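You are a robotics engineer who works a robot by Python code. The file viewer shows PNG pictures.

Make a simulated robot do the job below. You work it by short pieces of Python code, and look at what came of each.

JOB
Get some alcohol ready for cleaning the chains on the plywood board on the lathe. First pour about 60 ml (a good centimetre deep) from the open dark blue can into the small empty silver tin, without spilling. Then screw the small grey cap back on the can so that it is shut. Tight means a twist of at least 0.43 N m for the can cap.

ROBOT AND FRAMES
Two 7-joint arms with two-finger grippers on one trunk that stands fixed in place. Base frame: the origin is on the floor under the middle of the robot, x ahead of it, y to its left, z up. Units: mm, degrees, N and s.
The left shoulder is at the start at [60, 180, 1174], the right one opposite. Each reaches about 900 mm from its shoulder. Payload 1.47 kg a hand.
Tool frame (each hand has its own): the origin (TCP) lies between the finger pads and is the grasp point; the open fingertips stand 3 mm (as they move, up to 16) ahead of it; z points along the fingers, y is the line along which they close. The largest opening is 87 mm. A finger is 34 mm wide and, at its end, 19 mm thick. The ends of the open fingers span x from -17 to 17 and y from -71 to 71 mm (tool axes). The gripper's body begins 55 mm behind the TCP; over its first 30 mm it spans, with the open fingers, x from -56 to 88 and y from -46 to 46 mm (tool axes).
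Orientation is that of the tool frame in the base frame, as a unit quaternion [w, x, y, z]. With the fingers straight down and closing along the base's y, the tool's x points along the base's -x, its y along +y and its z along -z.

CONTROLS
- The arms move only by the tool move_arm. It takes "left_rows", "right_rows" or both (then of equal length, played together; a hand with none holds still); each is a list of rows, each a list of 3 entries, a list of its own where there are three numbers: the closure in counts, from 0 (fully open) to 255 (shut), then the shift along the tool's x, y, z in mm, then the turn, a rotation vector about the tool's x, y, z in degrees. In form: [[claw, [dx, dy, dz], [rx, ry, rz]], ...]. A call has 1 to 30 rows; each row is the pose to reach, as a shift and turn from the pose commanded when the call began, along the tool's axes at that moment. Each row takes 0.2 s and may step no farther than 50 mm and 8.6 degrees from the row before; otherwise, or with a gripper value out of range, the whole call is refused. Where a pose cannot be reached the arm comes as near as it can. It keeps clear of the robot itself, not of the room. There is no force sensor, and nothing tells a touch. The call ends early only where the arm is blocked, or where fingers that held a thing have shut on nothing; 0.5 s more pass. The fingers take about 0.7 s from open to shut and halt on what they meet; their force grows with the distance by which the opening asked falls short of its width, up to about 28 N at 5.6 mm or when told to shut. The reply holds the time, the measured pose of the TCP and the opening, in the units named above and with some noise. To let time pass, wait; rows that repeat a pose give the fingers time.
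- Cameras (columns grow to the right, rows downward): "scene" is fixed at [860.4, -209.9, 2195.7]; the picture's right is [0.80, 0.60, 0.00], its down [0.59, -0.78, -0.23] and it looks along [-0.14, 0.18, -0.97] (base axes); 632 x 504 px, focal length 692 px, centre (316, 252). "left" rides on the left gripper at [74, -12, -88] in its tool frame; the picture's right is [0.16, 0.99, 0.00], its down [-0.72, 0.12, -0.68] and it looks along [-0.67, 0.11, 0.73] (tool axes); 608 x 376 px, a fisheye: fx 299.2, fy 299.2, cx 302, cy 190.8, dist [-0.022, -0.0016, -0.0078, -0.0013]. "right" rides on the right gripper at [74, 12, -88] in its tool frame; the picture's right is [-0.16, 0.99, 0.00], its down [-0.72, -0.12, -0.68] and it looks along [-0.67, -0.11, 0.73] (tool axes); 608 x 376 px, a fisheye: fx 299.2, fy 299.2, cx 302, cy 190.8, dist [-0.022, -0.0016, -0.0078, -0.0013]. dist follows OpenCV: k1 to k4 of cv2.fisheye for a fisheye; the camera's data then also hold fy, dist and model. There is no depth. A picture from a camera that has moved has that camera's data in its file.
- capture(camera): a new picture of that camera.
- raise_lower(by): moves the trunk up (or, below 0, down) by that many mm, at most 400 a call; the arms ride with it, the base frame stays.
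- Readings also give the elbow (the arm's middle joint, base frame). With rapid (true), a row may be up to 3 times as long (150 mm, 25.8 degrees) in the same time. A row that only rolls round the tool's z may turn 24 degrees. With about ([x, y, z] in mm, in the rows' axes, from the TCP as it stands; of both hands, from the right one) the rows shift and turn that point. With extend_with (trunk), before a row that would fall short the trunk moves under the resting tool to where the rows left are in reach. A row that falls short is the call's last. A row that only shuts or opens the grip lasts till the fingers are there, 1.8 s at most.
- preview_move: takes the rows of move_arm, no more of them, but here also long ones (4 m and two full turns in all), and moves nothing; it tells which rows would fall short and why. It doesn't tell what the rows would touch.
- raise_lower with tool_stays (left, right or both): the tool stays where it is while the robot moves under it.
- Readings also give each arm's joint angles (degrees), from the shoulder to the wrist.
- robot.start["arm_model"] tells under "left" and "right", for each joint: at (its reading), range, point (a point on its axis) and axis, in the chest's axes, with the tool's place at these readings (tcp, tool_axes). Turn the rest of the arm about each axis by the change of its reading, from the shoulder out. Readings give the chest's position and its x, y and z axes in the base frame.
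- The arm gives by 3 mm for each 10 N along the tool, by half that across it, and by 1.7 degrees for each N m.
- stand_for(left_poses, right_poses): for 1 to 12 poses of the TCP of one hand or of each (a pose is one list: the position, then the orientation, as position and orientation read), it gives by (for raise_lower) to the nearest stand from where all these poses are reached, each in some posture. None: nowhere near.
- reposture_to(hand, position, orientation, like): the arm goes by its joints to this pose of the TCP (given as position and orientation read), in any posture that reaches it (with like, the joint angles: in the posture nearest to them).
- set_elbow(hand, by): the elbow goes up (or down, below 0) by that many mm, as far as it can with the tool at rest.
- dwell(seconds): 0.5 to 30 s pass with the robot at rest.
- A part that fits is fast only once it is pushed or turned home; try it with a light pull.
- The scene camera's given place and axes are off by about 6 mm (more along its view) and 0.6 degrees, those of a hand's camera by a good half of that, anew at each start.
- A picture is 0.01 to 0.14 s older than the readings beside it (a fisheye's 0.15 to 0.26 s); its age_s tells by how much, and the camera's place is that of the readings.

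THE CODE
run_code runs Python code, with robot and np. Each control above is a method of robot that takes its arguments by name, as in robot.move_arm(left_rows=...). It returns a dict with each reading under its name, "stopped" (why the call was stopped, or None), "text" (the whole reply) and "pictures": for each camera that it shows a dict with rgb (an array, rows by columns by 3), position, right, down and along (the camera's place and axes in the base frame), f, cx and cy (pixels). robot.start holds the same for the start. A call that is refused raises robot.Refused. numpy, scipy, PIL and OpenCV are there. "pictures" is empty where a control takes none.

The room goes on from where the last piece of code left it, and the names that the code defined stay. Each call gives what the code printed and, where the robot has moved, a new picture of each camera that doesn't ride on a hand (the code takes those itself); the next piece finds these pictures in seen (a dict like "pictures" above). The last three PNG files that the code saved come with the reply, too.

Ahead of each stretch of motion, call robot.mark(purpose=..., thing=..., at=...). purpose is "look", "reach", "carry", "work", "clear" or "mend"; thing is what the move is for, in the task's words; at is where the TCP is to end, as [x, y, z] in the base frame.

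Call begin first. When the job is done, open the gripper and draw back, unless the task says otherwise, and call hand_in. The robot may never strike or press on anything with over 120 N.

Request:
begin()

```text
The code runs in /workdir/runs/start0.
time_s: 0.0
left_position: [576.4, 178.8, 1283.4]
left_orientation: [0.0, 0.0, 1.0, 0.0]
left_grip_width: 87.1
left_joint angles: [-8.5, 25.3, 4.4, 76.3, -21.6, 83.5, 15.9]
left_elbow: [248.1, 259.9, 1479.6]
right_position: [465.0, -264.6, 1190.0]
right_orientation: [0.0, 0.001, 1.0, 0.0]
right_grip_width: 87.0
right_joint angles: [-2.8, 8.8, -4.5, 110.1, -22.0, 62.3, 8.9]
right_elbow: [153.2, -301.7, 1507.4]
trunk travel left (down, up): [-174.0, 56.0]
chest position: [29.0, 1.1, 1175.5]
chest axes: [[1.0, 0.0, 0.0], [0.0, 1.0, 0.0], [0.0, 0.0, 1.0]]
at 0 s; pictures: scene
```

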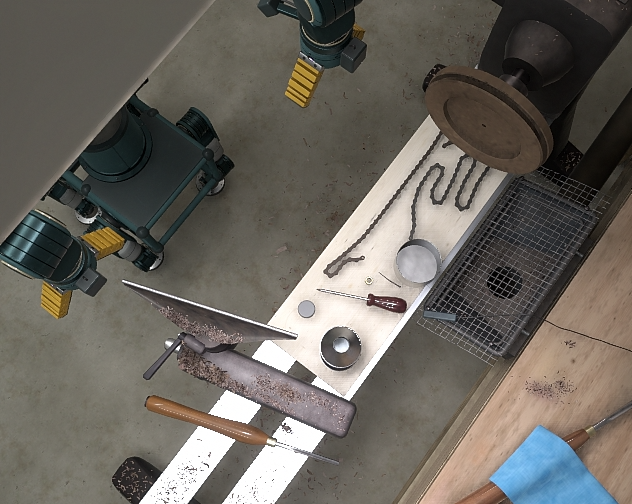

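```python
from PIL import Image
import cv2, json
print(robot.start.keys())
print(robot.start['arm_model'])
P={}
for c in ['scene','left','right']:
    r=robot.capture(camera=c)
    P[c]=r['pictures'][c]
    print({k:v for k,v in P[c].items() if k!='rgb'})
Image.fromarray(P['left']['rgb']).resize((1216,752),Image.LANCZOS).save('l.png')
Image.fromarray(P['right']['rgb']).resize((1216,752),Image.LANCZOS).save('r.png')
Image.fromarray(P['scene']['rgb']).crop((250,200,480,420)).resize((1150,1100),Image.LANCZOS).save('s.png')
```

```text
dict_keys(['stopped', 'text', 'time_s', 'left_position', 'left_orientation', 'left_grip_width', 'left_joint angles', 'left_elbow', 'right_position', 'right_orientation', 'right_grip_width', 'right_joint angles', 'right_elbow', 'trunk travel left (down, up)', 'chest position', 'chest axes', 'pictures', 'arm_model'])
{'left': {'at': [-8.48, 25.34, 4.35, 76.26, -21.57, 83.49, 15.91], 'range': [[-129.0, 129.0], [-84.0, 118.0], [-147.0, 147.0], [2.0, 147.0], [-164.0, 164.0], [-115.0, 115.0], [-172.0, 172.0]], 'point': [[30.0, 122.9, -155.6], [30.0, 179.7, 0.0], [76.2, 207.1, 95.1], [217.1, 258.1, 304.6], [327.4, 241.0, 327.0], [545.7, 178.8, 301.1], [545.7, 178.8, 231.1]], 'axis': [[0.0, 0.3429, 0.9394], [0.1475, 0.9291, -0.3392], [-0.4233, -0.2506, -0.8707], [0.2148, 0.9058, -0.3652], [-0.9555, 0.2723, 0.1134], [0.2741, 0.9617, 0.0001], [0.0, -0.0001, 1.0]], 'slides': [False, False, False, False, False, False, False], 'tcp': [545.7, 178.8, 108.7], 'tool_axes': [[-1.0, -0.0001, 0.0], [-0.0001, 1.0, 0.0001], [0.0, 0.0001, -1.0]]}, 'right': {'at': [-2.82, 8.82, -4.51, 110.11, -21.98, 62.32, 8.89], 'range': [[-129.0, 129.0], [-84.0, 118.0], [-147.0, 147.0], [2.0, 147.0], [-164.0, 164.0], [-115.0, 115.0], [-172.0, 172.0]], 'point': [[30.0, -122.9, -155.6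], [30.0, -179.7, 0.0], [46.7, -215.9, 101.7], [122.8, -299.5, 333.1], [235.0, -296.2, 313.9], [434.9, -264.9, 207.8], [434.9, -264.9, 137.8]], 'axis': [[0.0, 0.3429, -0.9394], [-0.0492, 0.9382, 0.3425], [0.1532, -0.3318, 0.9309], [0.0285, 0.9431, 0.3314], [0.8749, 0.1369, -0.4646], [-0.1546, 0.988, 0.0], [0.0, 0.0, -1.0]], 'slides': [False, False, False, False, False, False, False], 'tcp': [434.9, -264.9, 15.4], 'tool_axes': [[-1.0, 0.0, 0.0], [0.0, 1.0, 0.0], [0.0, 0.0, -1.0]]}}
{'position': array([ 860.4, -209.9, 2195.7]), 'right': array([0.7978, 0.603 , 0.    ]), 'down': array([ 0.587 , -0.7766, -0.2286]), 'along': array([-0.1378,  0.1824, -0.9735]), 'f': 692.4, 'cx': 316.0, 'cy': 252.0, 'age_s': 0.067}
{'position': array([ 501.8,  169. , 1372.7]), 'right': array([-1.580e-01,  9.874e-01,  7.000e-04]), 'down': array([0.7238, 0.1153, 0.6803]), 'along': array([ 0.6718,  0.108 , -0.7329]), 'f': 299.2, 'cx': 302.0, 'cy': 190.8, 'fy': 299.2, 'dist': array([-0.022 , -0.0016, -0.0078, -0.0013]), 'model': 'fisheye', 'age_s': 0.189}
{'position': array([ 392.4, -252.9, 1277. ]), 'right': array([ 1.584e-01,  9.873e-01, -7.000e-04]), 'down': array([ 0.724 , -0.1156,  0.68  ]), 'along': array([ 0.6714, -0.1083, -0.7332]), 'f': 299.2, 'cx': 302.0, 'cy': 190.8, 'fy': 299.2, 'dist': array([-0.022 , -0.0016, -0.0078, -0.0013]), 'model': 'fisheye', 'age_s': 0.213}
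at 0 s; pictures: l.png, r.png, s.png
```

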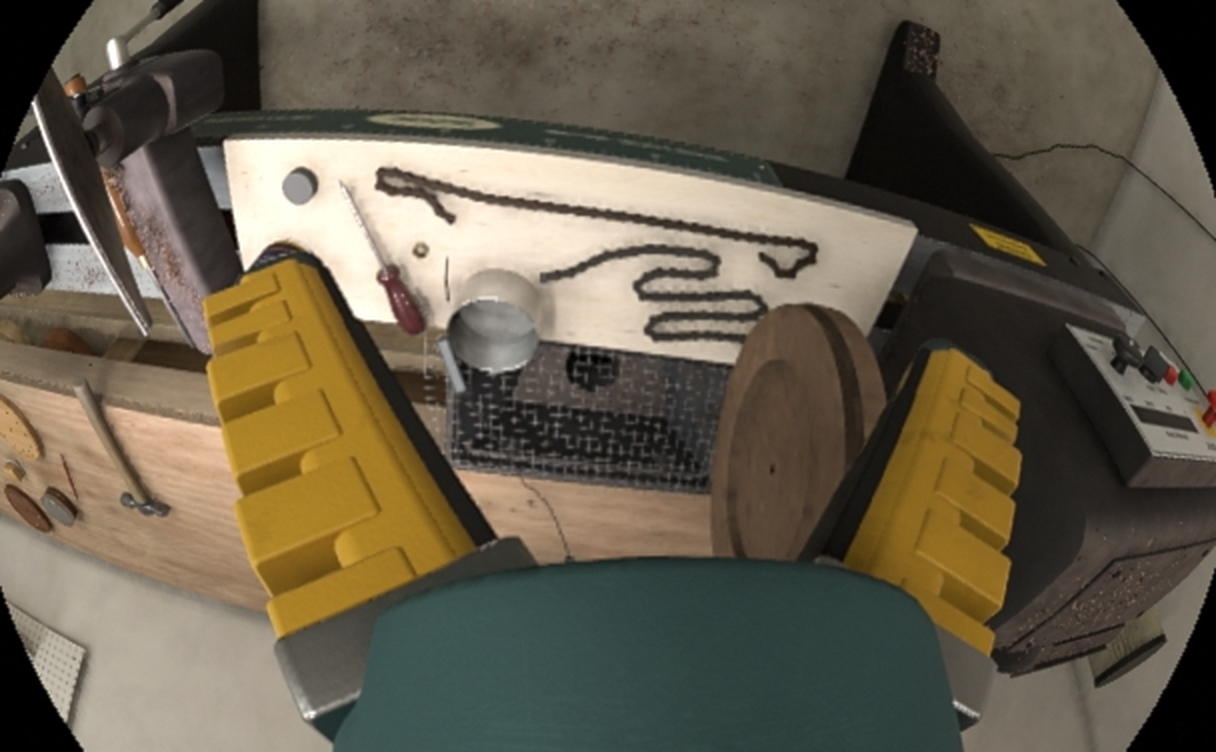

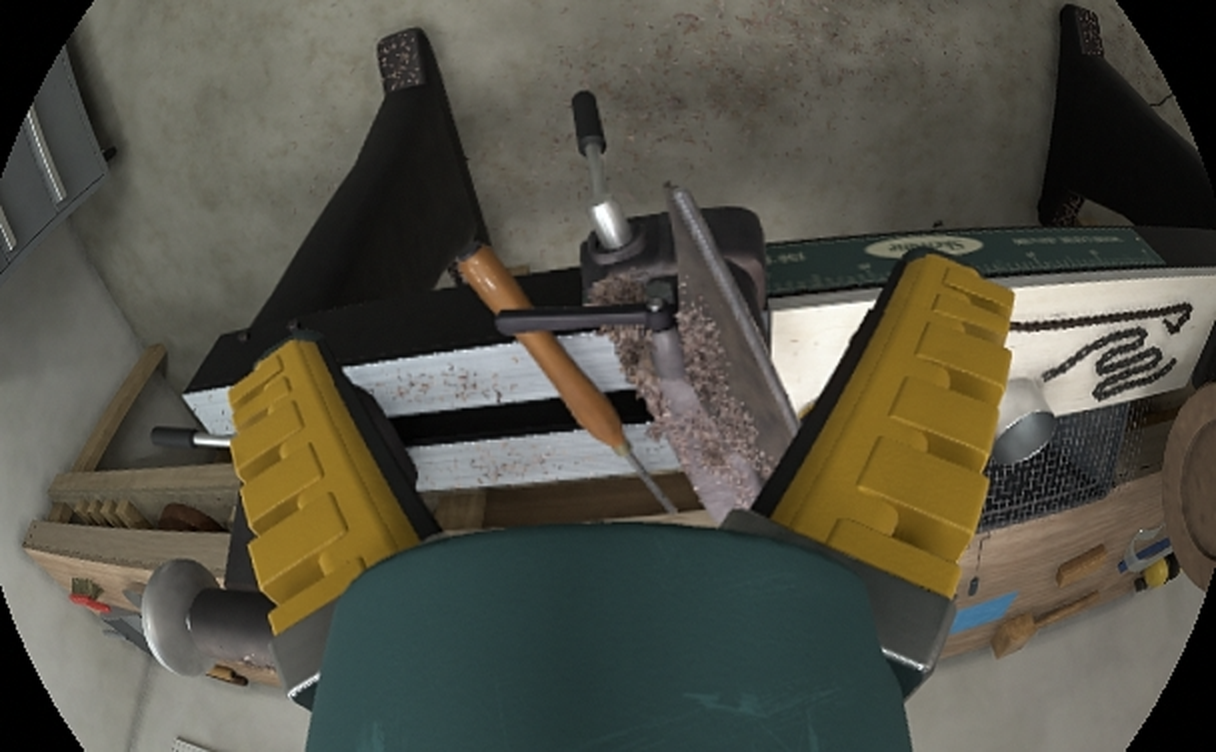

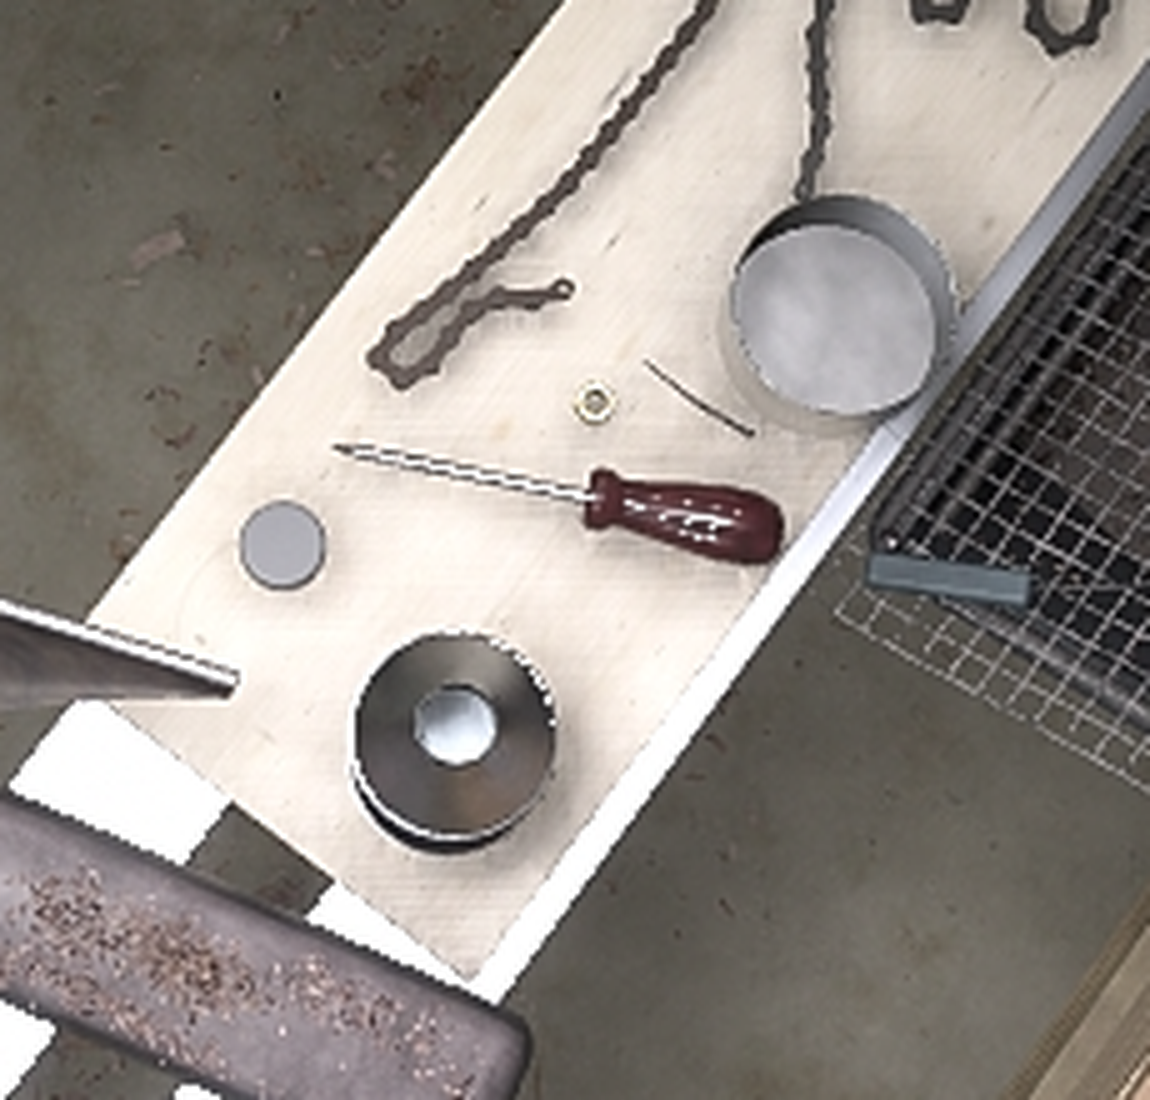

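```python
from scipy.spatial.transform import Rotation as R, Slerp
from scipy.optimize import least_squares
np.set_printoptions(precision=2,suppress=True,linewidth=160)
def axes(p): return np.array([p['right'],p['down'],p['along']],float)
def ray(p,u,v):
    if p.get('model')=='fisheye':
        K=np.array([[p['f'],0,p['cx']],[0,p['fy'],p['cy']],[0,0,1.]])
        x=(u-p['cx'])/p['f'];y=(v-p['cy'])/p['fy'];td=np.hypot(x,y);t=td;k=p['dist']
        for i in range(30): t=td/(1+k[0]*t**2+k[1]*t**4+k[2]*t**6+k[3]*t**8)
        d=np.array([np.sin(t)*x/max(td,1e-9),np.sin(t)*y/max(td,1e-9),np.cos(t)])
    else: d=np.array([(u-p['cx'])/p['f'],(v-p['cy'])/p['f'],1.])
    d=d@axes(p);return np.array(p['position'],float),d/np.linalg.norm(d)
def proj(p,X):
    X=np.atleast_2d(X);c=(X-p['position'])@axes(p).T
    if p.get('model')=='fisheye':
        r=np.hypot(c[:,0],c[:,1]);t=np.arctan2(r,c[:,2]);k=p['dist']
        td=t*(1+k[0]*t**2+k[1]*t**4+k[2]*t**6+k[3]*t**8)
        return np.c_[p['cx']+p['f']*td*c[:,0]/r,p['cy']+p['fy']*td*c[:,1]/r]
    return np.c_[p['cx']+p['f']*c[:,0]/c[:,2],p['cy']+p['f']*c[:,1]/c[:,2]]
def tri(*obs):
    A=np.zeros((3,3));b=np.zeros(3);rs=[ray(*o) for o in obs]
    for o,d in rs:
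        M=np.eye(3)-np.outer(d,d);A+=M;b+=M@o
    X=np.linalg.solve(A,b)
    return X,[round(float(np.linalg.norm(np.cross(X-o,d))),1) for o,d in rs]
def onz(p,u,v,z):
    o,d=ray(p,u,v);return o+d*(z-o[2])/d[2]
def crop(p,box,s,name,pts=None):
    im=Image.fromarray(p['rgb']).crop(box).resize(((box[2]-box[0])*s,(box[3]-box[1])*s),Image.BICUBIC)
    a=np.array(im)
    if pts is not None:
        for q in proj(p,pts):
            if np.all(np.abs(q)<5000): cv2.circle(a,(int(round((q[0]+.5-box[0])*s-.5)),int(round((q[1]+.5-box[1])*s-.5))),1,(255,0,0),-1)
    Image.fromarray(a).save(name)
S=lambda x,y:(P['scene'],250+(x+.5)/5-.5,200+(y+.5)/5-.5)
L=lambda x,y:(P['left'],(x+.5)/2-.5,(y+.5)/2-.5)
Rr=lambda x,y:(P['right'],(x+.5)/2-.5,(y+.5)/2-.5)
print('cap',tri(S(282,545),L(298,187)))
print('nut',tri(S(595,402),L(421,250)))
print('sd tip',tri(S(334,447),L(341,182)))
print('chain end',tri(S(563,289),L(451,218)))
print('wire',tri(S(645,361),L(447,257)),tri(S(753,434),L(447,300)))
print('tin top',tri(S(843,305),L(492,334)))
print('rest tip',tri(S(237,683),L(148,335)))
print('rest near',tri((P['scene'],123,282),Rr(675,187)))
crop(P['left'],(100,50,300,210),6,'l.png')
crop(P['scene'],(290,290,380,380),12,'s.png')
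crop(P['scene'],(380,220,460,300),12,'s2.png')
```

```text
cap (array([728.84, -69.05, 918.33]), [1.5, 1.5])
nut (array([789.88,  46.5 , 910.67]), [1.1, 1.1])
sd tip (array([722.52, -26.86, 916.07]), [0.4, 0.4])
chain end (array([754.2 ,  74.45, 910.02]), [1.4, 1.4])
wire (array([795.66,  71.  , 909.18]), [1.1, 1.1]) (array([844.35,  71.93, 910.12]), [1.8, 1.8])
tin top (array([843.79, 122.11, 953.93]), [1.0, 1.0])
rest tip (array([ 762.67, -132.06, 1095.64]), [0.9, 0.9])
rest near (array([ 481.76, -237.02, 1081.87]), [5.3, 5.3])
at 0 s; pictures: l.png, s.png, s2.png
```

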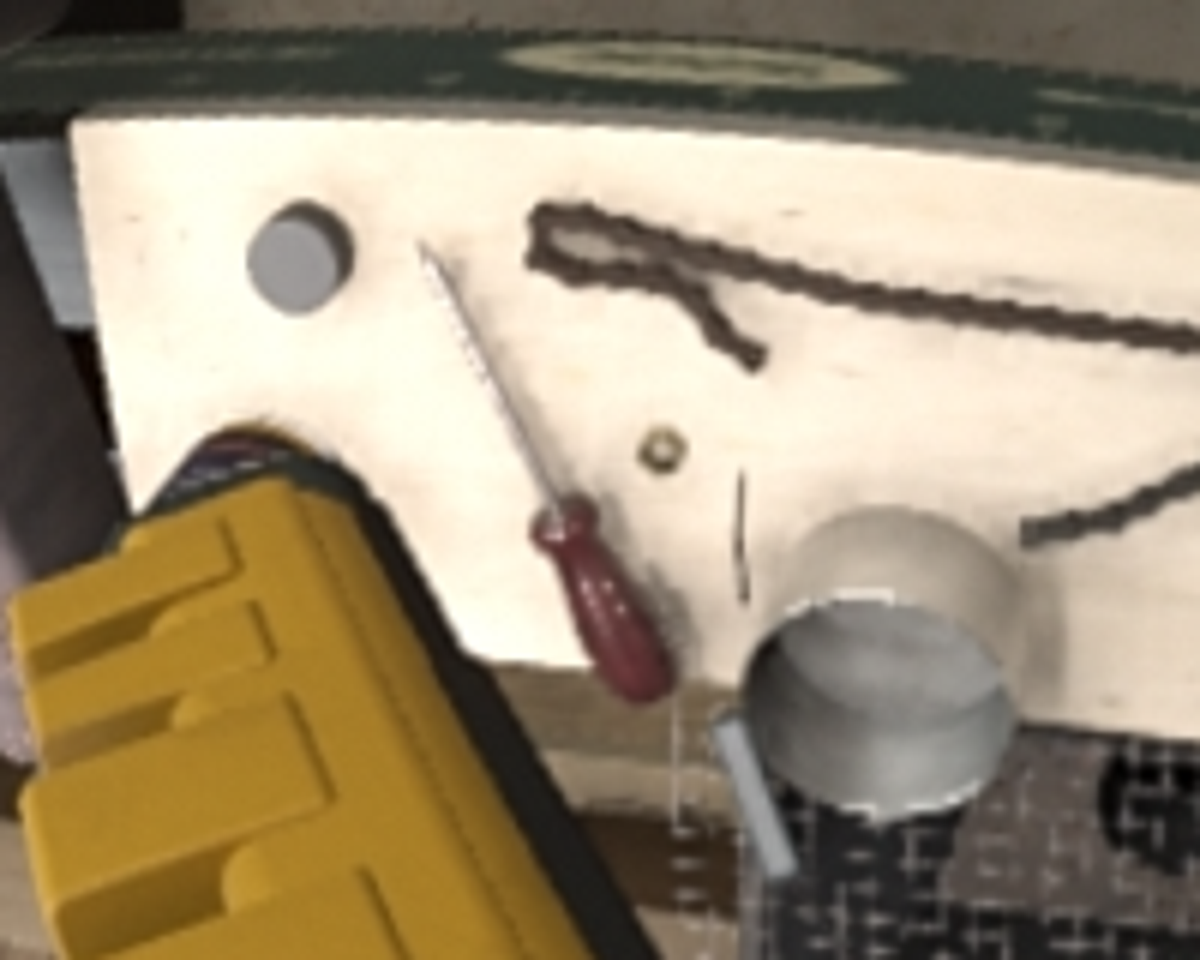

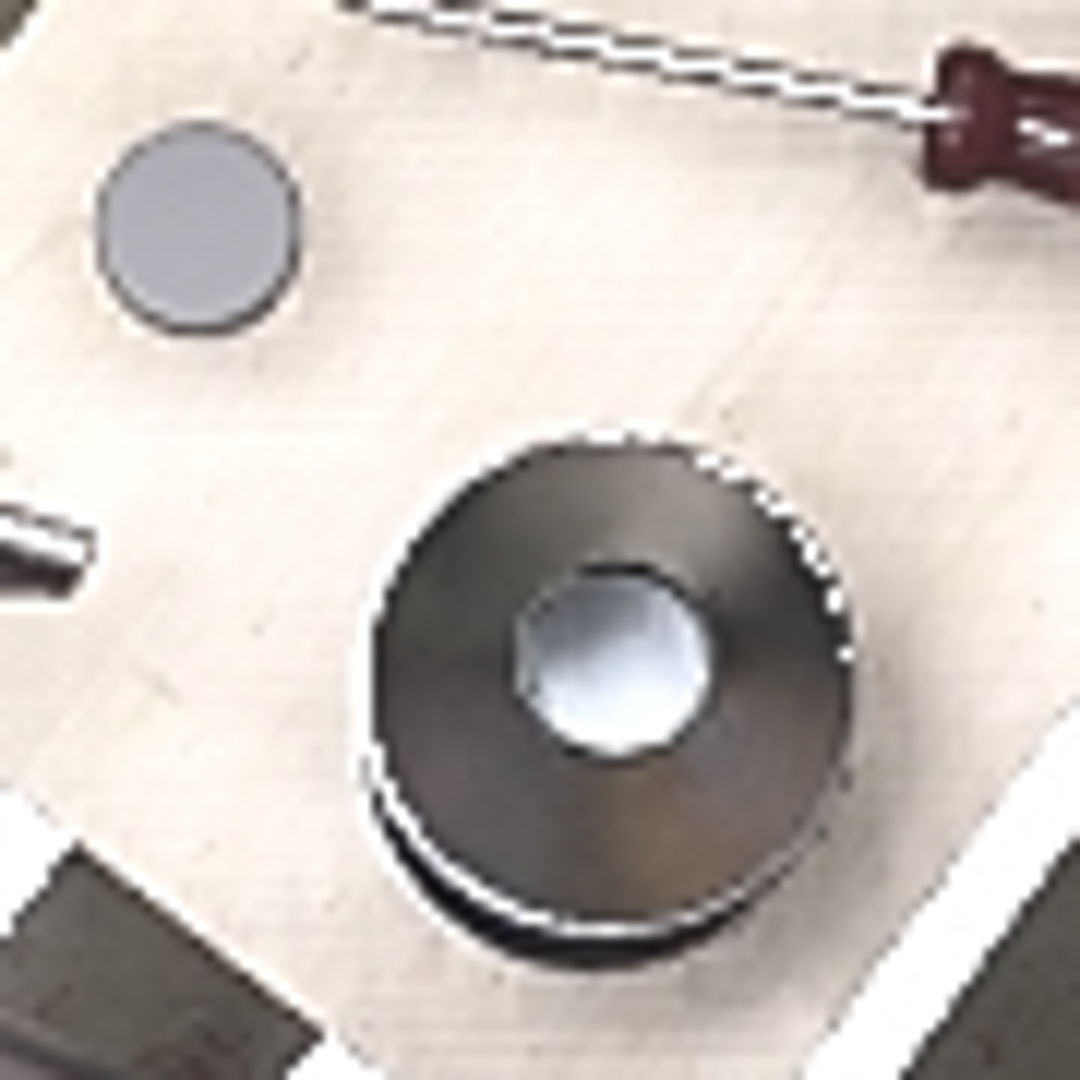

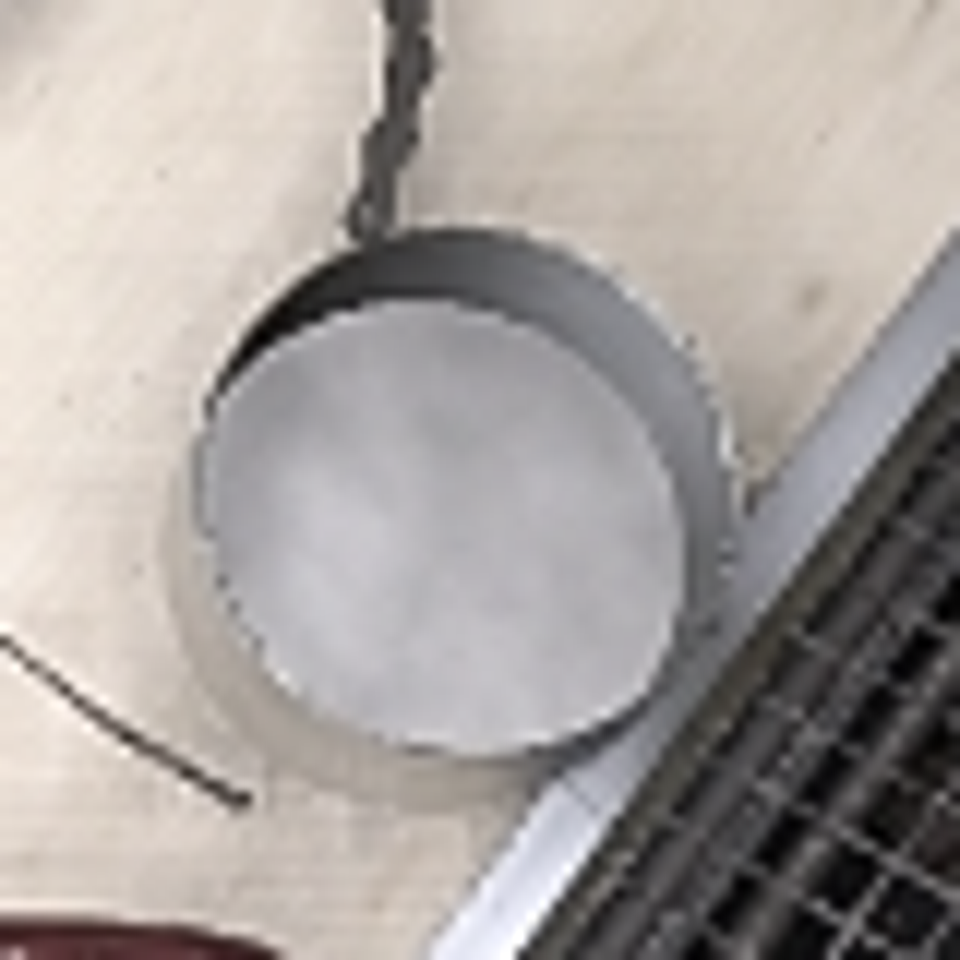

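```python
crop(P['scene'],(240,0,400,120),7,'s.png')
crop(P['scene'],(0,190,160,330),7,'s2.png')
crop(P['left'],(0,0,160,200),5,'l.png')
for n,(u,v,z) in dict(can=(340.5,346.8,992),neck=(340.7,344.5,1025),b1=(345,395,907),b2=(268,324,907),b3=(428,117,907),banjo1=(355,405,945),banjo2=(240,353,945),disc1=(427,100,1150),disc2=(535,172,1150)).items(): print(n,onz(P['scene'],u,v,z))
print('disc centre',tri((P['scene'],484,126),L(772,468)))
print('board corner',onz(*L(224,141),907),onz(*L(917,229),907))
AM=robot.start['arm_model']
def fk(h,q,chest=np.array([30.,0.5,1175.])):
    m=AM[h];Rm=np.eye(3);t=np.zeros(3);pts=[]
    for i in range(7):
        a=np.array(m['axis'][i]);a=a/np.linalg.norm(a);p=np.array(m['point'][i])
        pts.append(Rm@p+t+chest)
        Ri=R.from_rotvec(a*np.radians(q[i]-m['at'][i])).as_matrix()
        t=t+Rm@(p-Ri@p);Rm=Rm@Ri
    return Rm@np.array(m['tcp'])+t+chest,Rm@np.array(m['tool_axes']).T,np.array(pts)
def ik(h,pos,Rm,q0,w=0.02,chest=np.array([30.,0.5,1175.])):
    rg=np.array(AM[h]['range']);q0=np.clip(q0,rg[:,0]+.1,rg[:,1]-.1)
    def f(q):
        p,M,_=fk(h,q,chest);return np.r_[p-pos,3*np.degrees(R.from_matrix(M@Rm.T).as_rotvec()),w*(q-q0)]
    s=least_squares(f,q0,bounds=(rg[:,0],rg[:,1]));return s.x,np.linalg.norm(s.fun[:6])
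def side(yaw,pitch,up=True):
    y,p=np.radians([yaw,pitch]);z=np.array([np.cos(y)*np.cos(p),np.sin(y)*np.cos(p),-np.sin(p)])
    x=np.array([np.cos(y)*np.sin(p),np.sin(y)*np.sin(p),np.cos(p)])*(1 if up else -1)
    return np.c_[x,np.cross(z,x),z]
def quat(M):
    q=R.from_matrix(M).as_quat();return [float(q[3]),float(q[0]),float(q[1]),float(q[2])]
def mat(q): return R.from_quat([q[1],q[2],q[3],q[0]]).as_matrix()
for yaw in (-20,-35,-50):
  for q0 in ([-8,60,30,50,-130,40,-30],[-8,60,-30,50,130,40,30],[-8,60,30,50,50,-40,130],[-8,60,30,50,-50,-40,-130]):
    q,e=ik('left',np.array([825,-85,960.]),side(yaw,15),np.array(q0,float));print(yaw,q,round(e,1),fk('left',q)[2][3])
```

```text
can [825.42 -93.21 992.  ]
neck [ 824.35  -93.11 1025.  ]
b1 [ 881.67 -150.22  907.  ]
b2 [ 689.74 -132.57  907.  ]
b3 [689.48 388.52 907.  ]
banjo1 [ 905.4  -155.23  945.  ]
banjo2 [ 686.81 -206.26  945.  ]
disc1 [ 703.24  299.24 1150.  ]
disc2 [ 911.98  301.15 1150.  ]
disc centre (array([ 801.09,  336.18, 1114.82]), [0.8, 0.8])
board corner [ 686.07 -153.97  907.  ] [684.86 500.66 907.  ]
-20 [  17.32  118.    102.7    58.08 -164.     28.84 -149.3 ] 15.9 [ 381.49  182.25 1000.15]
-20 [-18.72  82.65 -15.65  58.1  164.    29.29   9.3 ] 15.7 [ 409.57   82.63 1222.09]
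-20 [  0.07  84.78  25.72  59.39  -1.21 -30.01 133.06] 0.0 [ 425.62  165.11 1180.  ]
-20 [ -25.07   84.62  -24.99   59.4    -2.2   -30.9  -172.  ] 0.0 [ 397.88   48.21 1223.52]
-35 [  17.34   99.55   67.14   55.65 -164.      9.7  -114.71] 0.1 [ 410.7   223.35 1079.72]
-35 [-18.19  83.74 -20.64  55.66 142.6   33.87  28.15] 0.0 [ 411.54   86.37 1214.36]
-35 [ 14.57  94.47  55.96  55.67 -10.49  -9.41 103.55] 0.0 [ 417.52  220.36 1107.9 ]
-35 [  -9.23   82.01   -1.4    55.66  -42.5   -27.56 -166.52] 0.0 [ 421.12  130.52 1207.5 ]
-50 [  12.07   94.48   52.37   43.78 -162.98  -15.58 -104.45] 0.0 [ 419.38  206.24 1110.96]
-50 [-14.72  88.14 -26.19  43.79 116.75  43.49  51.94] 0.0 [ 417.16  100.61 1180.85]
-50 [11.23 93.46 48.99 43.78 25.11 16.09 70.68] 0.0 [ 420.49  204.34 1116.7 ]
-50 [  -6.03   85.93   -2.22   43.79  -82.99  -34.24 -132.54] 0.0 [ 423.91  141.45 1176.84]
at 0 s; pictures: s.png, s2.png, l.png
```

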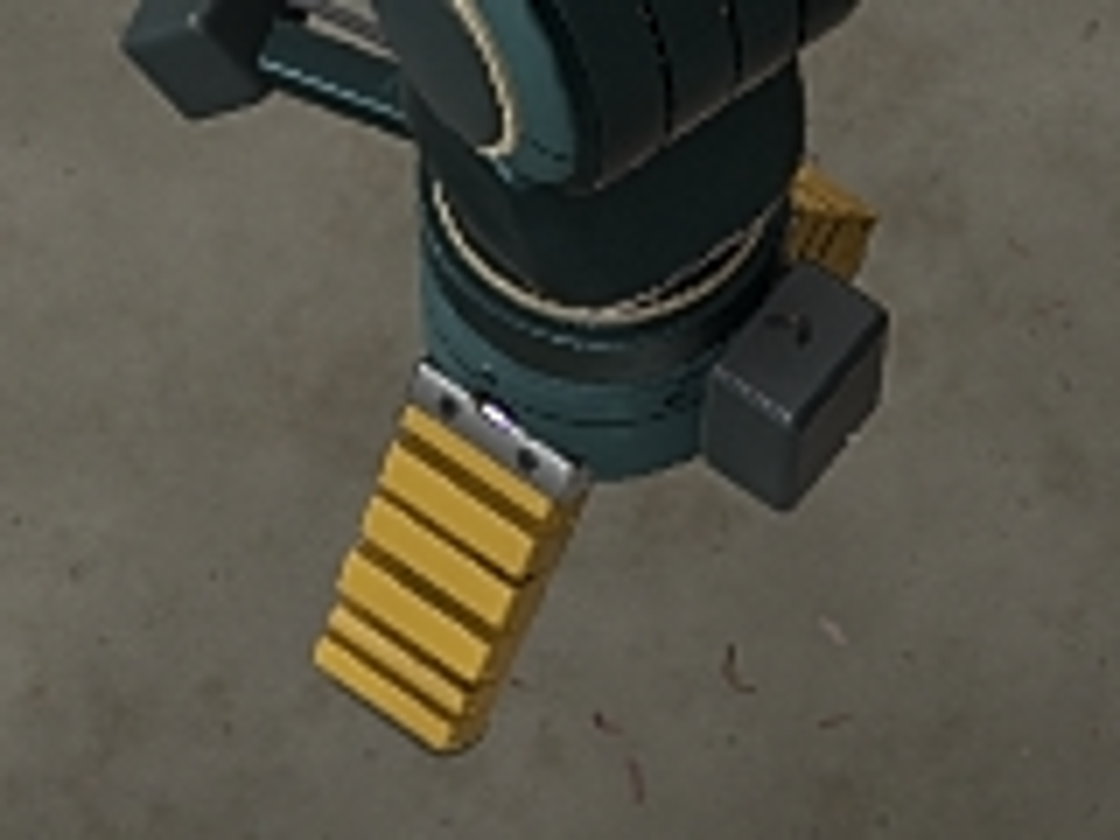

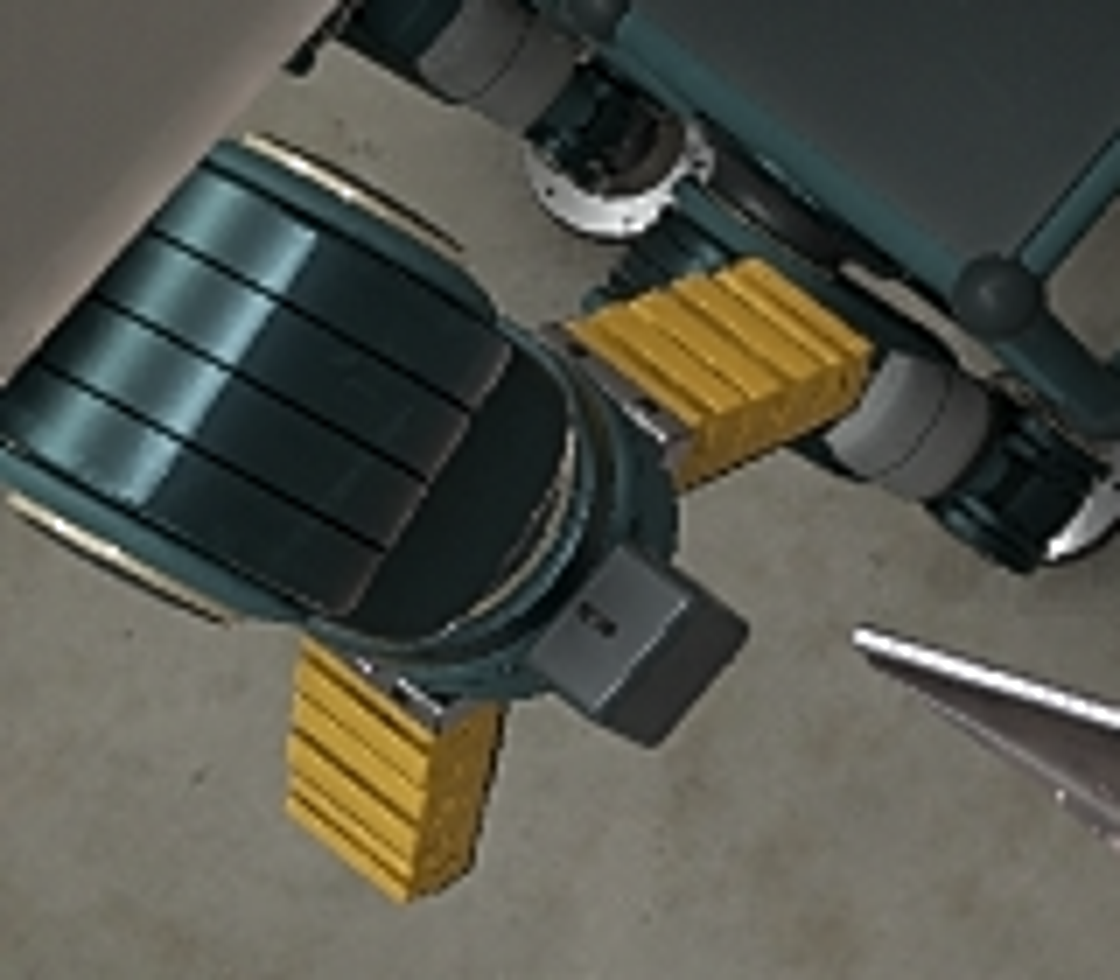

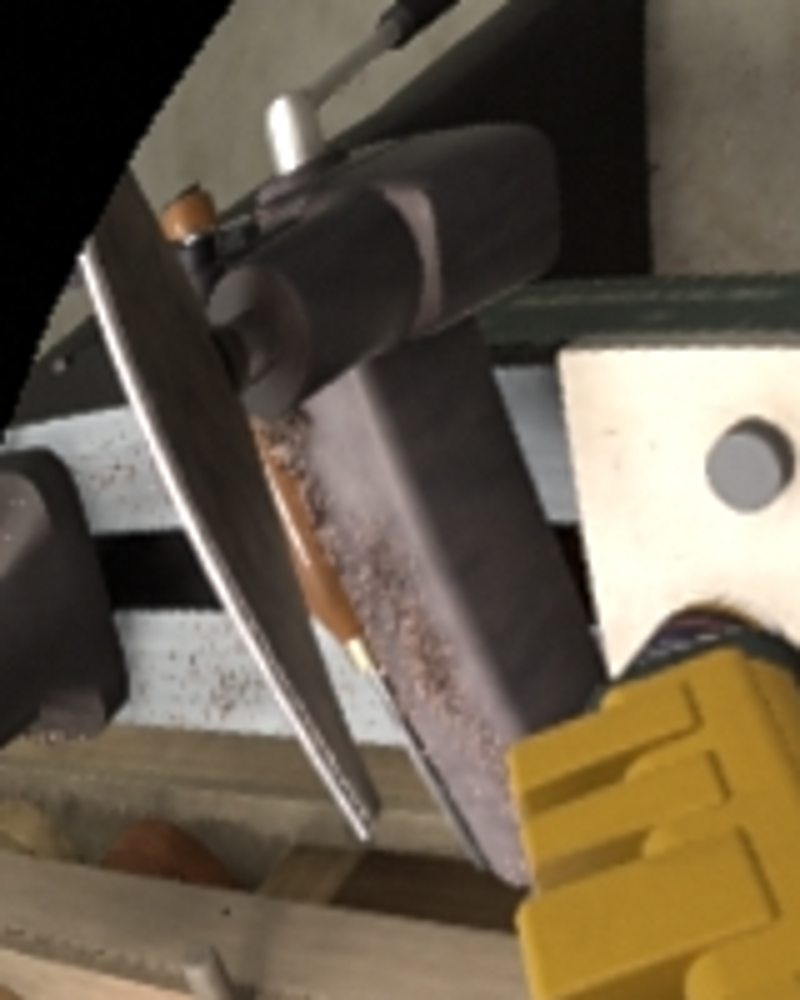

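```python
def toolcam(p,pos,q):
    M=mat(q);c=dict(p);c['position']=(np.array(p['position'])-pos)@M
    for k in('right','down','along'): c[k]=np.array(p[k])@M
    return c
def rect(p,o,ex,ey,W,H,s):
    u,v=np.meshgrid(np.arange(W*s)/s,np.arange(H*s)/s)
    X=np.array(o,float)+u.reshape(-1,1)*np.array(ex)+v.reshape(-1,1)*np.array(ey)
    m=proj(p,X).reshape(H*s,W*s,2).astype(np.float32)
    return cv2.remap(p['rgb'],m[...,0],m[...,1],cv2.INTER_CUBIC)
def fingerview(c,name,x=17):
    a=rect(c,[x,-90,40],[0,1,0],[0,0,-1],180,120,6)
    a=(255*(a/255.)**.7).astype(np.uint8)
    for y in range(-80,90,20):
        cv2.line(a,((y+90)*6,0),((y+90)*6,720),(0,255,255),1);cv2.putText(a,str(y),((y+90)*6,12),0,.5,(255,0,0))
    for z in range(-60,40,20):
        cv2.line(a,(0,(40-z)*6),(1080,(40-z)*6),(0,255,255),1);cv2.putText(a,str(z),(0,(40-z)*6),0,.5,(255,0,0))
    Image.fromarray(a).save(name)
st=robot.start
TC={h:toolcam(P[h],np.array(st[h+'_position']),st[h+'_orientation']) for h in('left','right')}
fingerview(TC['left'],'l.png');fingerview(TC['right'],'r.png')
print(TC['left']['position'],TC['right']['position'])
```

```text
[ 74.6  -9.8 -89.3] [ 72.62  11.55 -87.  ]
at 0 s; pictures: l.png, r.png
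```

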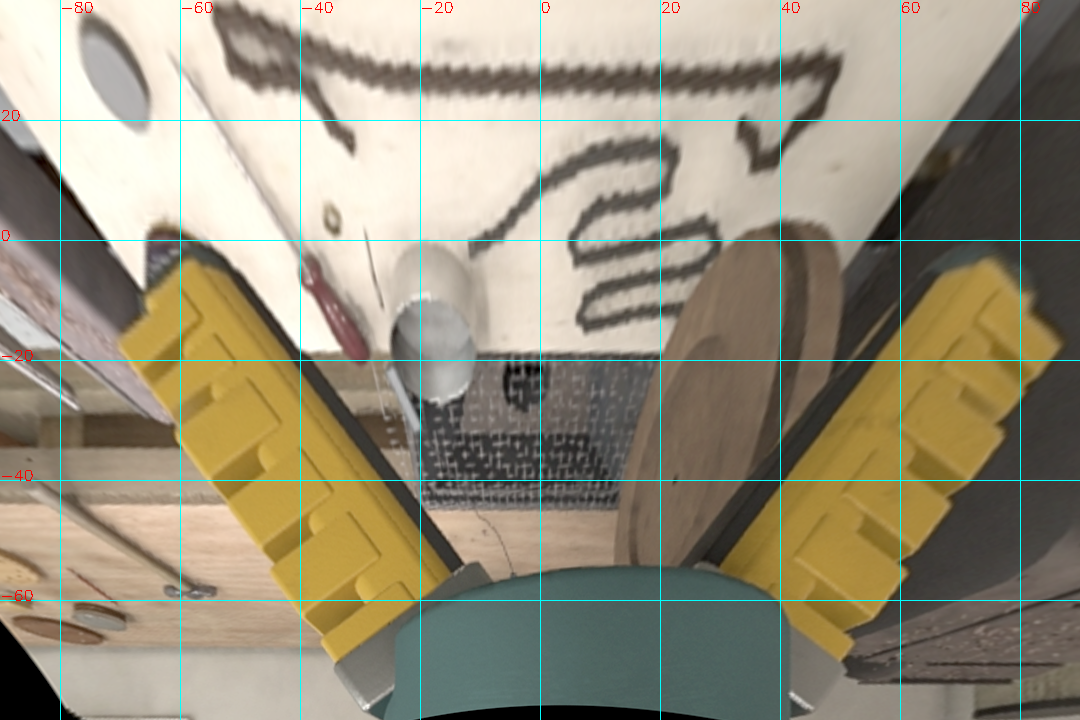

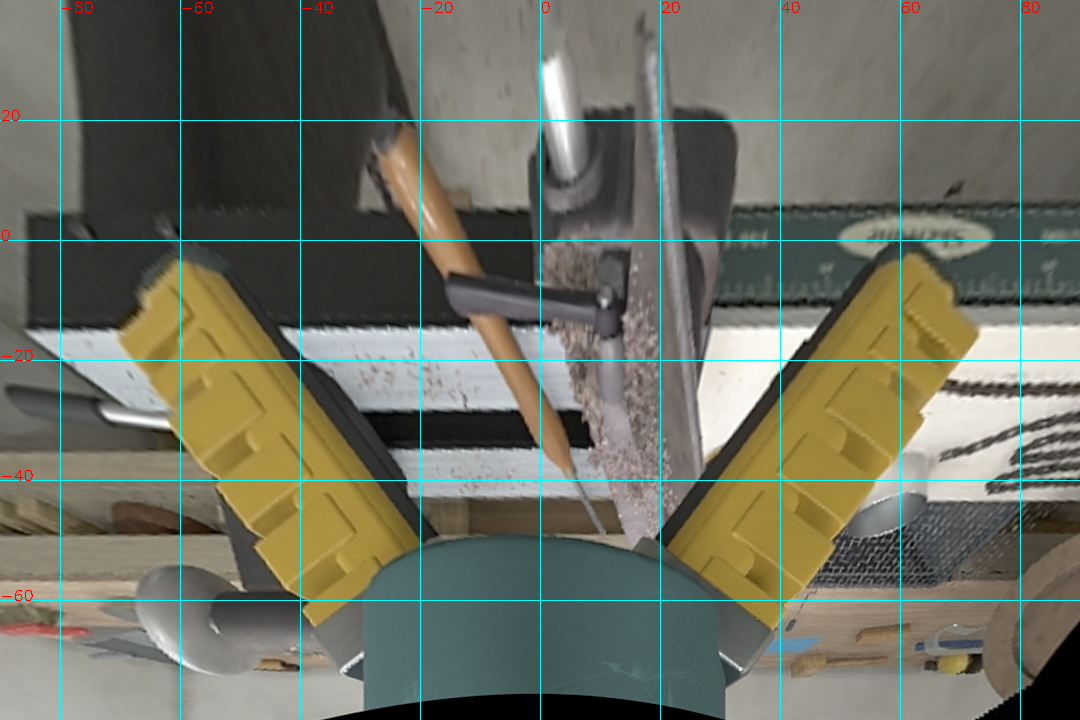

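```python
def readings(n=6):
    rs=[robot.capture(camera='scene') for i in range(n)];o={}
    for h in('left','right'):
        ps=np.array([r[h+'_position'] for r in rs]);Rs=R.from_matrix([mat(r[h+'_orientation']) for r in rs])
        o[h]=dict(p=ps.mean(0),sd=ps.std(0),M=Rs.mean().as_matrix(),q=np.mean([r[h+'_joint angles'] for r in rs],0),w=np.mean([r[h+'_grip_width'] for r in rs]))
    o['chest']=np.mean([r['chest position'] for r in rs],0);o['t']=rs[-1]['time_s']
    p=dict(rs[-1]['pictures']['scene']);p['rgb']=np.mean([r['pictures']['scene']['rgb'] for r in rs],0).astype(np.uint8);o['pic']=p
    return o
o0=readings(8)
for h in('left','right'): print(h,o0[h])
print(o0['chest'],o0['t'])
DOWN=np.diag([-1.,1,-1])
CMD={h:[o0[h]['p'].copy(),DOWN.copy(),0] for h in('left','right')}
def torows(h,poses):
    p0,M0,_=CMD[h]
    return [[int(round(c)),[round(float(x),3) for x in (np.array(p)-p0)@M0],[round(float(x),3) for x in np.degrees(R.from_matrix(M0.T@M).as_rotvec())]] for p,M,c in poses]
def steps(h,poses):
    a=[CMD[h]]+list(poses)
    return max(np.linalg.norm(np.array(a[i+1][0])-a[i][0]) for i in range(len(poses))),max(np.degrees(R.from_matrix(a[i][1].T@a[i+1][1]).magnitude()) for i in range(len(poses)))
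def ease(n,a=.3):
    t=(np.arange(n)+.5)/n;v=np.minimum(1,np.minimum(t,1-t)/a);return np.cumsum(v)/v.sum()
CAN=np.array([825.,-93,0]);YAW=-42;MG=side(YAW,0)
pre=CAN+[0,0,1010]-125*MG[:,2];print(pre)
for q3 in(-30,-15,0,15):
    for pp in (pre,CAN+[0,0,975]-10*MG[:,2]):
        q,e=ik('left',pp,MG,np.array([-10,80,q3,55,130,40,30.]));print(q,round(e,1),fk('left',q)[2][3])
qa=o0['left']['q'];qb,_=ik('left',pre,MG,np.array([-10,80,-10,55,130,40,30.]))
poses=[]
for s in ease(28,.15):
    p,M,pts=fk('left',qa+(qb-qa)*s);pl=CMD['left'][0]+(pre-CMD['left'][0])*np.array([s**1.2,s,s**1.2])
    poses.append((pl,M,0))
poses[-1]=(pre,MG,0)
for p,M,c in poses[::3]: print(p,'wrist',p-192*M[:,2],'cam',p+M@[74,-12,-88])
print(steps('left',poses))
print(robot.preview_move(left_rows=torows('left',poses))['text'])
```

```text
Traceback (most recent call last):
  File "code5", line 9, in <module>
    o0=readings(8)
  File "code5", line 4, in readings
    ps=np.array([r[h+'_position'] for r in rs]);Rs=R.from_matrix([mat(r[h+'_orientation']) for r in rs])
                 ~^^^^^^^^^^^^^^^
KeyError: 'left_position'
at 0 s; pictures: none, as the robot has not moved
```

```python
r=robot.capture(camera='left');print(r.keys(),r['text'])
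for h in('left','right'):
  for i in range(5):
    r=robot.capture(camera=h);print(r['pictures'][h]['position'],np.array(r['pictures'][h]['along'])*100,r.get('time_s'))
print(dir(robot))
```

```text
dict_keys(['stopped', 'text', 'taken', 'pictures']) taken
[ 501.8  169.  1372.7] [ 67.18  10.8  -73.29] None
[ 501.8  169.  1372.7] [ 67.18  10.8  -73.29] None
[ 501.8  169.  1372.7] [ 67.18  10.8  -73.29] None
[ 501.8  169.  1372.7] [ 67.18  10.8  -73.29] None
[ 501.8  169.  1372.7] [ 67.18  10.8  -73.29] None
[ 392.4 -252.9 1277. ] [ 67.14 -10.83 -73.32] None
[ 392.4 -252.9 1277. ] [ 67.14 -10.83 -73.32] None
[ 392.4 -252.9 1277. ] [ 67.14 -10.83 -73.32] None
[ 392.4 -252.9 1277. ] [ 67.14 -10.83 -73.32] None
[ 392.4 -252.9 1277. ] [ 67.14 -10.83 -73.32] None
['Refused', '__class__', '__delattr__', '__dict__', '__dir__', '__doc__', '__eq__', '__firstlineno__', '__format__', '__ge__', '__getattr__', '__getattribute__', '__getstate__', '__gt__', '__hash__', '__init__', '__init_subclass__', '__le__', '__lt__', '__module__', '__ne__', '__new__', '__reduce__', '__reduce_ex__', '__repr__', '__setattr__', '__sizeof__', '__static_attributes__', '__str__', '__subclasshook__', '__weakref__', '_answer', '_n', 'start']
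at 0 s; pictures: none, as the robot has not moved
```

```python
DOWN=np.diag([-1.,1,-1]);CH=np.array([30,0,1174.6])
CMD={h:[np.array(AM[h]['tcp'])+CH,DOWN.copy(),0] for h in('left','right')}
def torows(h,poses):
    p0,M0,_=CMD[h]
    return [[int(round(c)),[round(float(x),3) for x in (np.array(p)-p0)@M0],[round(float(x),3) for x in np.degrees(R.from_matrix(M0.T@M).as_rotvec())]] for p,M,c in poses]
def steps(h,poses):
    a=[CMD[h]]+list(poses)
    return max(np.linalg.norm(np.array(a[i+1][0])-a[i][0]) for i in range(len(poses))),max(np.degrees(R.from_matrix(a[i][1].T@a[i+1][1]).magnitude()) for i in range(len(poses)))
def ease(n,a=.3):
    t=(np.arange(n)+.5)/n;v=np.minimum(1,np.minimum(t,1-t)/a);return np.cumsum(v)/v.sum()
CAN=np.array([825.,-93,0]);YAW=-42;MG=side(YAW,0)
pre=CAN+[0,0,1010]-125*MG[:,2];print(pre)
for q3 in(-30,-15,0,15):
    for pp in (pre,CAN+[0,0,975]-10*MG[:,2]):
        q,e=ik('left',pp,MG,np.array([-10,80,q3,55,130,40,30.]));print(q,round(e,1),fk('left',q)[2][3])
qa=np.array(AM['left']['at']);qb,_=ik('left',pre,MG,np.array([-10,80,-10,55,130,40,30.]))
poses=[]
for s in ease(28,.15):
    p,M,pts=fk('left',qa+(qb-qa)*s);pl=CMD['left'][0]+(pre-CMD['left'][0])*np.array([s**1.2,s,s**1.2])
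    poses.append((pl,R.from_matrix(M).as_matrix(),0))
poses[-1]=(pre,MG,0)
for p,M,c in poses[::3]: print(p,'wrist',p-192*M[:,2],'cam',p+M@[74,-12,-88])
print(steps('left',poses))
pv=robot.preview_move(left_rows=torows('left',poses));print(pv)
```

```text
[ 732.11   -9.36 1010.  ]
[-14.22  68.96 -20.38  87.56 140.9   67.83  15.86] 0.0 [ 404.81  144.34 1292.28]
[-14.02  86.98 -18.6   52.62 140.86  51.66  25.64] 0.0 [ 417.42  102.32 1186.09]
[ -9.22  67.56 -13.1   87.56 137.57  64.42  11.55] 0.0 [ 407.26  171.39 1290.18]
[-10.64  86.08 -10.98  52.62 135.91  49.15  21.99] 0.0 [ 420.74  119.27 1184.61]
[ -3.99  66.77  -5.6   87.56 134.41  60.77   7.29] 0.0 [ 408.66  198.24 1284.75]
[ -7.15  85.65  -3.28  52.62 130.96  46.4   18.48] 0.0 [ 423.25  136.06 1180.78]
[  1.32  66.62   1.97  87.56 131.46  56.93   3.12] 0.0 [ 408.95  224.27 1276.11]
[ -3.62  85.68   4.45  52.62 126.    43.44  15.14] 0.0 [ 424.91  152.31 1174.66]
[ 575.97  177.86 1282.83] wrist [ 577.26  180.21 1474.81] cam [ 502.57  166.88 1371.46]
[ 583.25  163.75 1270.11] wrist [ 603.09  201.32 1457.35] cam [ 519.17  168.33 1366.21]
[ 599.19  140.04 1242.25] wrist [ 643.05  232.86 1404.5 ] cam [ 550.21  169.63 1342.7 ]
[ 617.35  116.33 1210.52] wrist [ 669.69  255.22 1332.32] cam [ 579.64  167.52 1307.07]
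[ 636.98   92.62 1176.23] wrist [ 678.17  264.45 1251.36] cam [ 604.5   160.3  1264.14]
[ 657.73   68.92 1139.97] wrist [ 668.66  257.88 1172.19] cam [ 624.13  146.9  1218.42]
[ 679.4    45.21 1102.1 ] wrist [ 645.91  234.26 1103.76] cam [ 639.73  126.93 1173.6 ]
[ 701.85   21.5  1062.86] wrist [ 617.97  193.84 1051.65] cam [ 653.82  100.66 1132.07]
[ 723.7    -0.89 1024.69] wrist [ 595.37  141.79 1018.71] cam [ 668.4    70.8  1096.57]
[ 732.11   -9.36 1010.  ] wrist [ 589.42  119.11 1010.  ] cam [ 674.74   58.44 1084.  ]
(np.float64(17.43030297279435), np.float64(6.881093274565727))
{'stopped': None, 'text': 'every row is in reach', 'every row is in reach': '', 'pictures': {}}
at 0 s; pictures: scene
```

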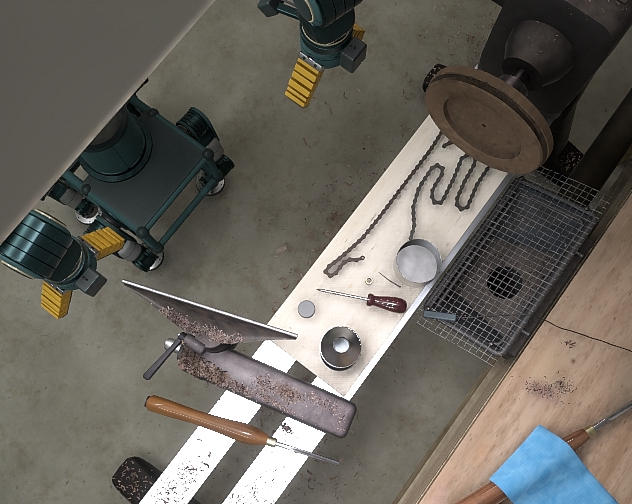

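```python
LOG=[];SHOTS=[]
MOUNT={h:dict(position=np.array([74,s*12,-88.]),right=TC[h]['right'],down=TC[h]['down'],along=TC[h]['along']) for h,s in(('left',-1),('right',1))}
def report(r,quiet=False):
    global LAST
    LAST=r;e={}
    for h in('left','right'):
        dp=np.array(r[h+'_position'])-CMD[h][0];dr=np.degrees(R.from_matrix(mat(r[h+'_orientation'])@CMD[h][1].T).as_rotvec());e[h]=(dp,dr)
        if not quiet: print(h,r[h+'_position'],'err',dp,dr,'w',r[h+'_grip_width'],'q',r[h+'_joint angles'],'elb',r[h+'_elbow'])
    LOG.append((r['time_s'],{h:[CMD[h][0].copy(),CMD[h][1].copy(),CMD[h][2]] for h in CMD},{k:v for k,v in r.items() if k!='pictures'},e))
    if not quiet or r['stopped']: print('t',r['time_s'],'stopped',r['stopped'],'chest',r['chest position'])
    if r['stopped']: print(r['text'])
def go(left=None,right=None,quiet=False,**kw):
    a={}
    if left is not None:a['left_rows']=torows('left',left)
    if right is not None:a['right_rows']=torows('right',right)
    r=robot.move_arm(**a,**kw)
    for h,ps in(('left',left),('right',right)):
        if ps is not None: CMD[h]=[np.array(ps[-1][0],float),ps[-1][1].copy(),ps[-1][2]]
    report(r,quiet);return r
def shot(h,n=4):
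    ps=[robot.capture(camera=h)['pictures'][h] for i in range(n)];p=dict(ps[-1])
    p['rgb']=np.mean([x['rgb'] for x in ps],0).round().astype(np.uint8);p['hand']=h;p['t']=LAST['time_s']
    p['cmd']={k:[CMD[k][0].copy(),CMD[k][1].copy(),CMD[k][2]] for k in CMD}
    p['meas']={k:[np.array(LAST[k+'_position']),mat(LAST[k+'_orientation'])] for k in CMD}
    SHOTS.append(p);return p
def full(p,name,pts=None): crop(p,(0,0,p['rgb'].shape[1],p['rgb'].shape[0]),2,name,pts)
LAST=robot.start
S0=shot('scene',8);L0=shot('left');R0=shot('right')
print('same pic?',np.abs(S0['rgb'].astype(int)-P['scene']['rgb']).mean())
w0=CMD['left'][0]-192*DOWN[:,2];w1=pre-192*MG[:,2]
poses=[]
for s in ease(25,.17):
    p,M,pts=fk('left',qa+(qb-qa)*s);M=R.from_matrix(M).as_matrix()
    poses.append((w0+(w1-w0)*s+192*M[:,2]+np.array([15,20,0])*np.sin(np.pi*s),M,0))
poses[-1]=(pre,MG,0)
print(steps('left',poses));pv=robot.preview_move(left_rows=torows('left',poses));print(pv['text'])
if pv['text'].startswith('every'):
    robot.mark(purpose='reach',thing='open dark blue can',at=[817,-86,975])
    r=go(left=poses);print(r['pictures'].keys())
    L1=shot('left');full(L1,'l.png');R1=shot('right');full(R1,'r.png')
```

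```text
same pic? 0.6195656268836649
(np.float64(29.921309725981995), np.float64(7.884786322002926))
every row is in reach
left [731.2, -9.6, 1009.3] err [-0.91 -0.24 -0.7 ] [0.06 0.15 0.05] w 87.1 q [22.4, 72.7, 32.9, 87.9, 121.9, 38.8, -15.0] elb [399.0, 315.1, 1207.0]
right [465.0, -264.7, 1190.0] err [0.1 0.2 0. ] [ 0.    0.   -0.11] w 87.0 q [-2.8, 8.8, -4.5, 110.1, -22.0, 62.3, 8.9] elb [153.2, -301.7, 1507.4]
t 5.5 stopped None chest [28.9, 1.1, 1175.5]
dict_keys([])
at 5 s; pictures: scene, l.png, r.png
```

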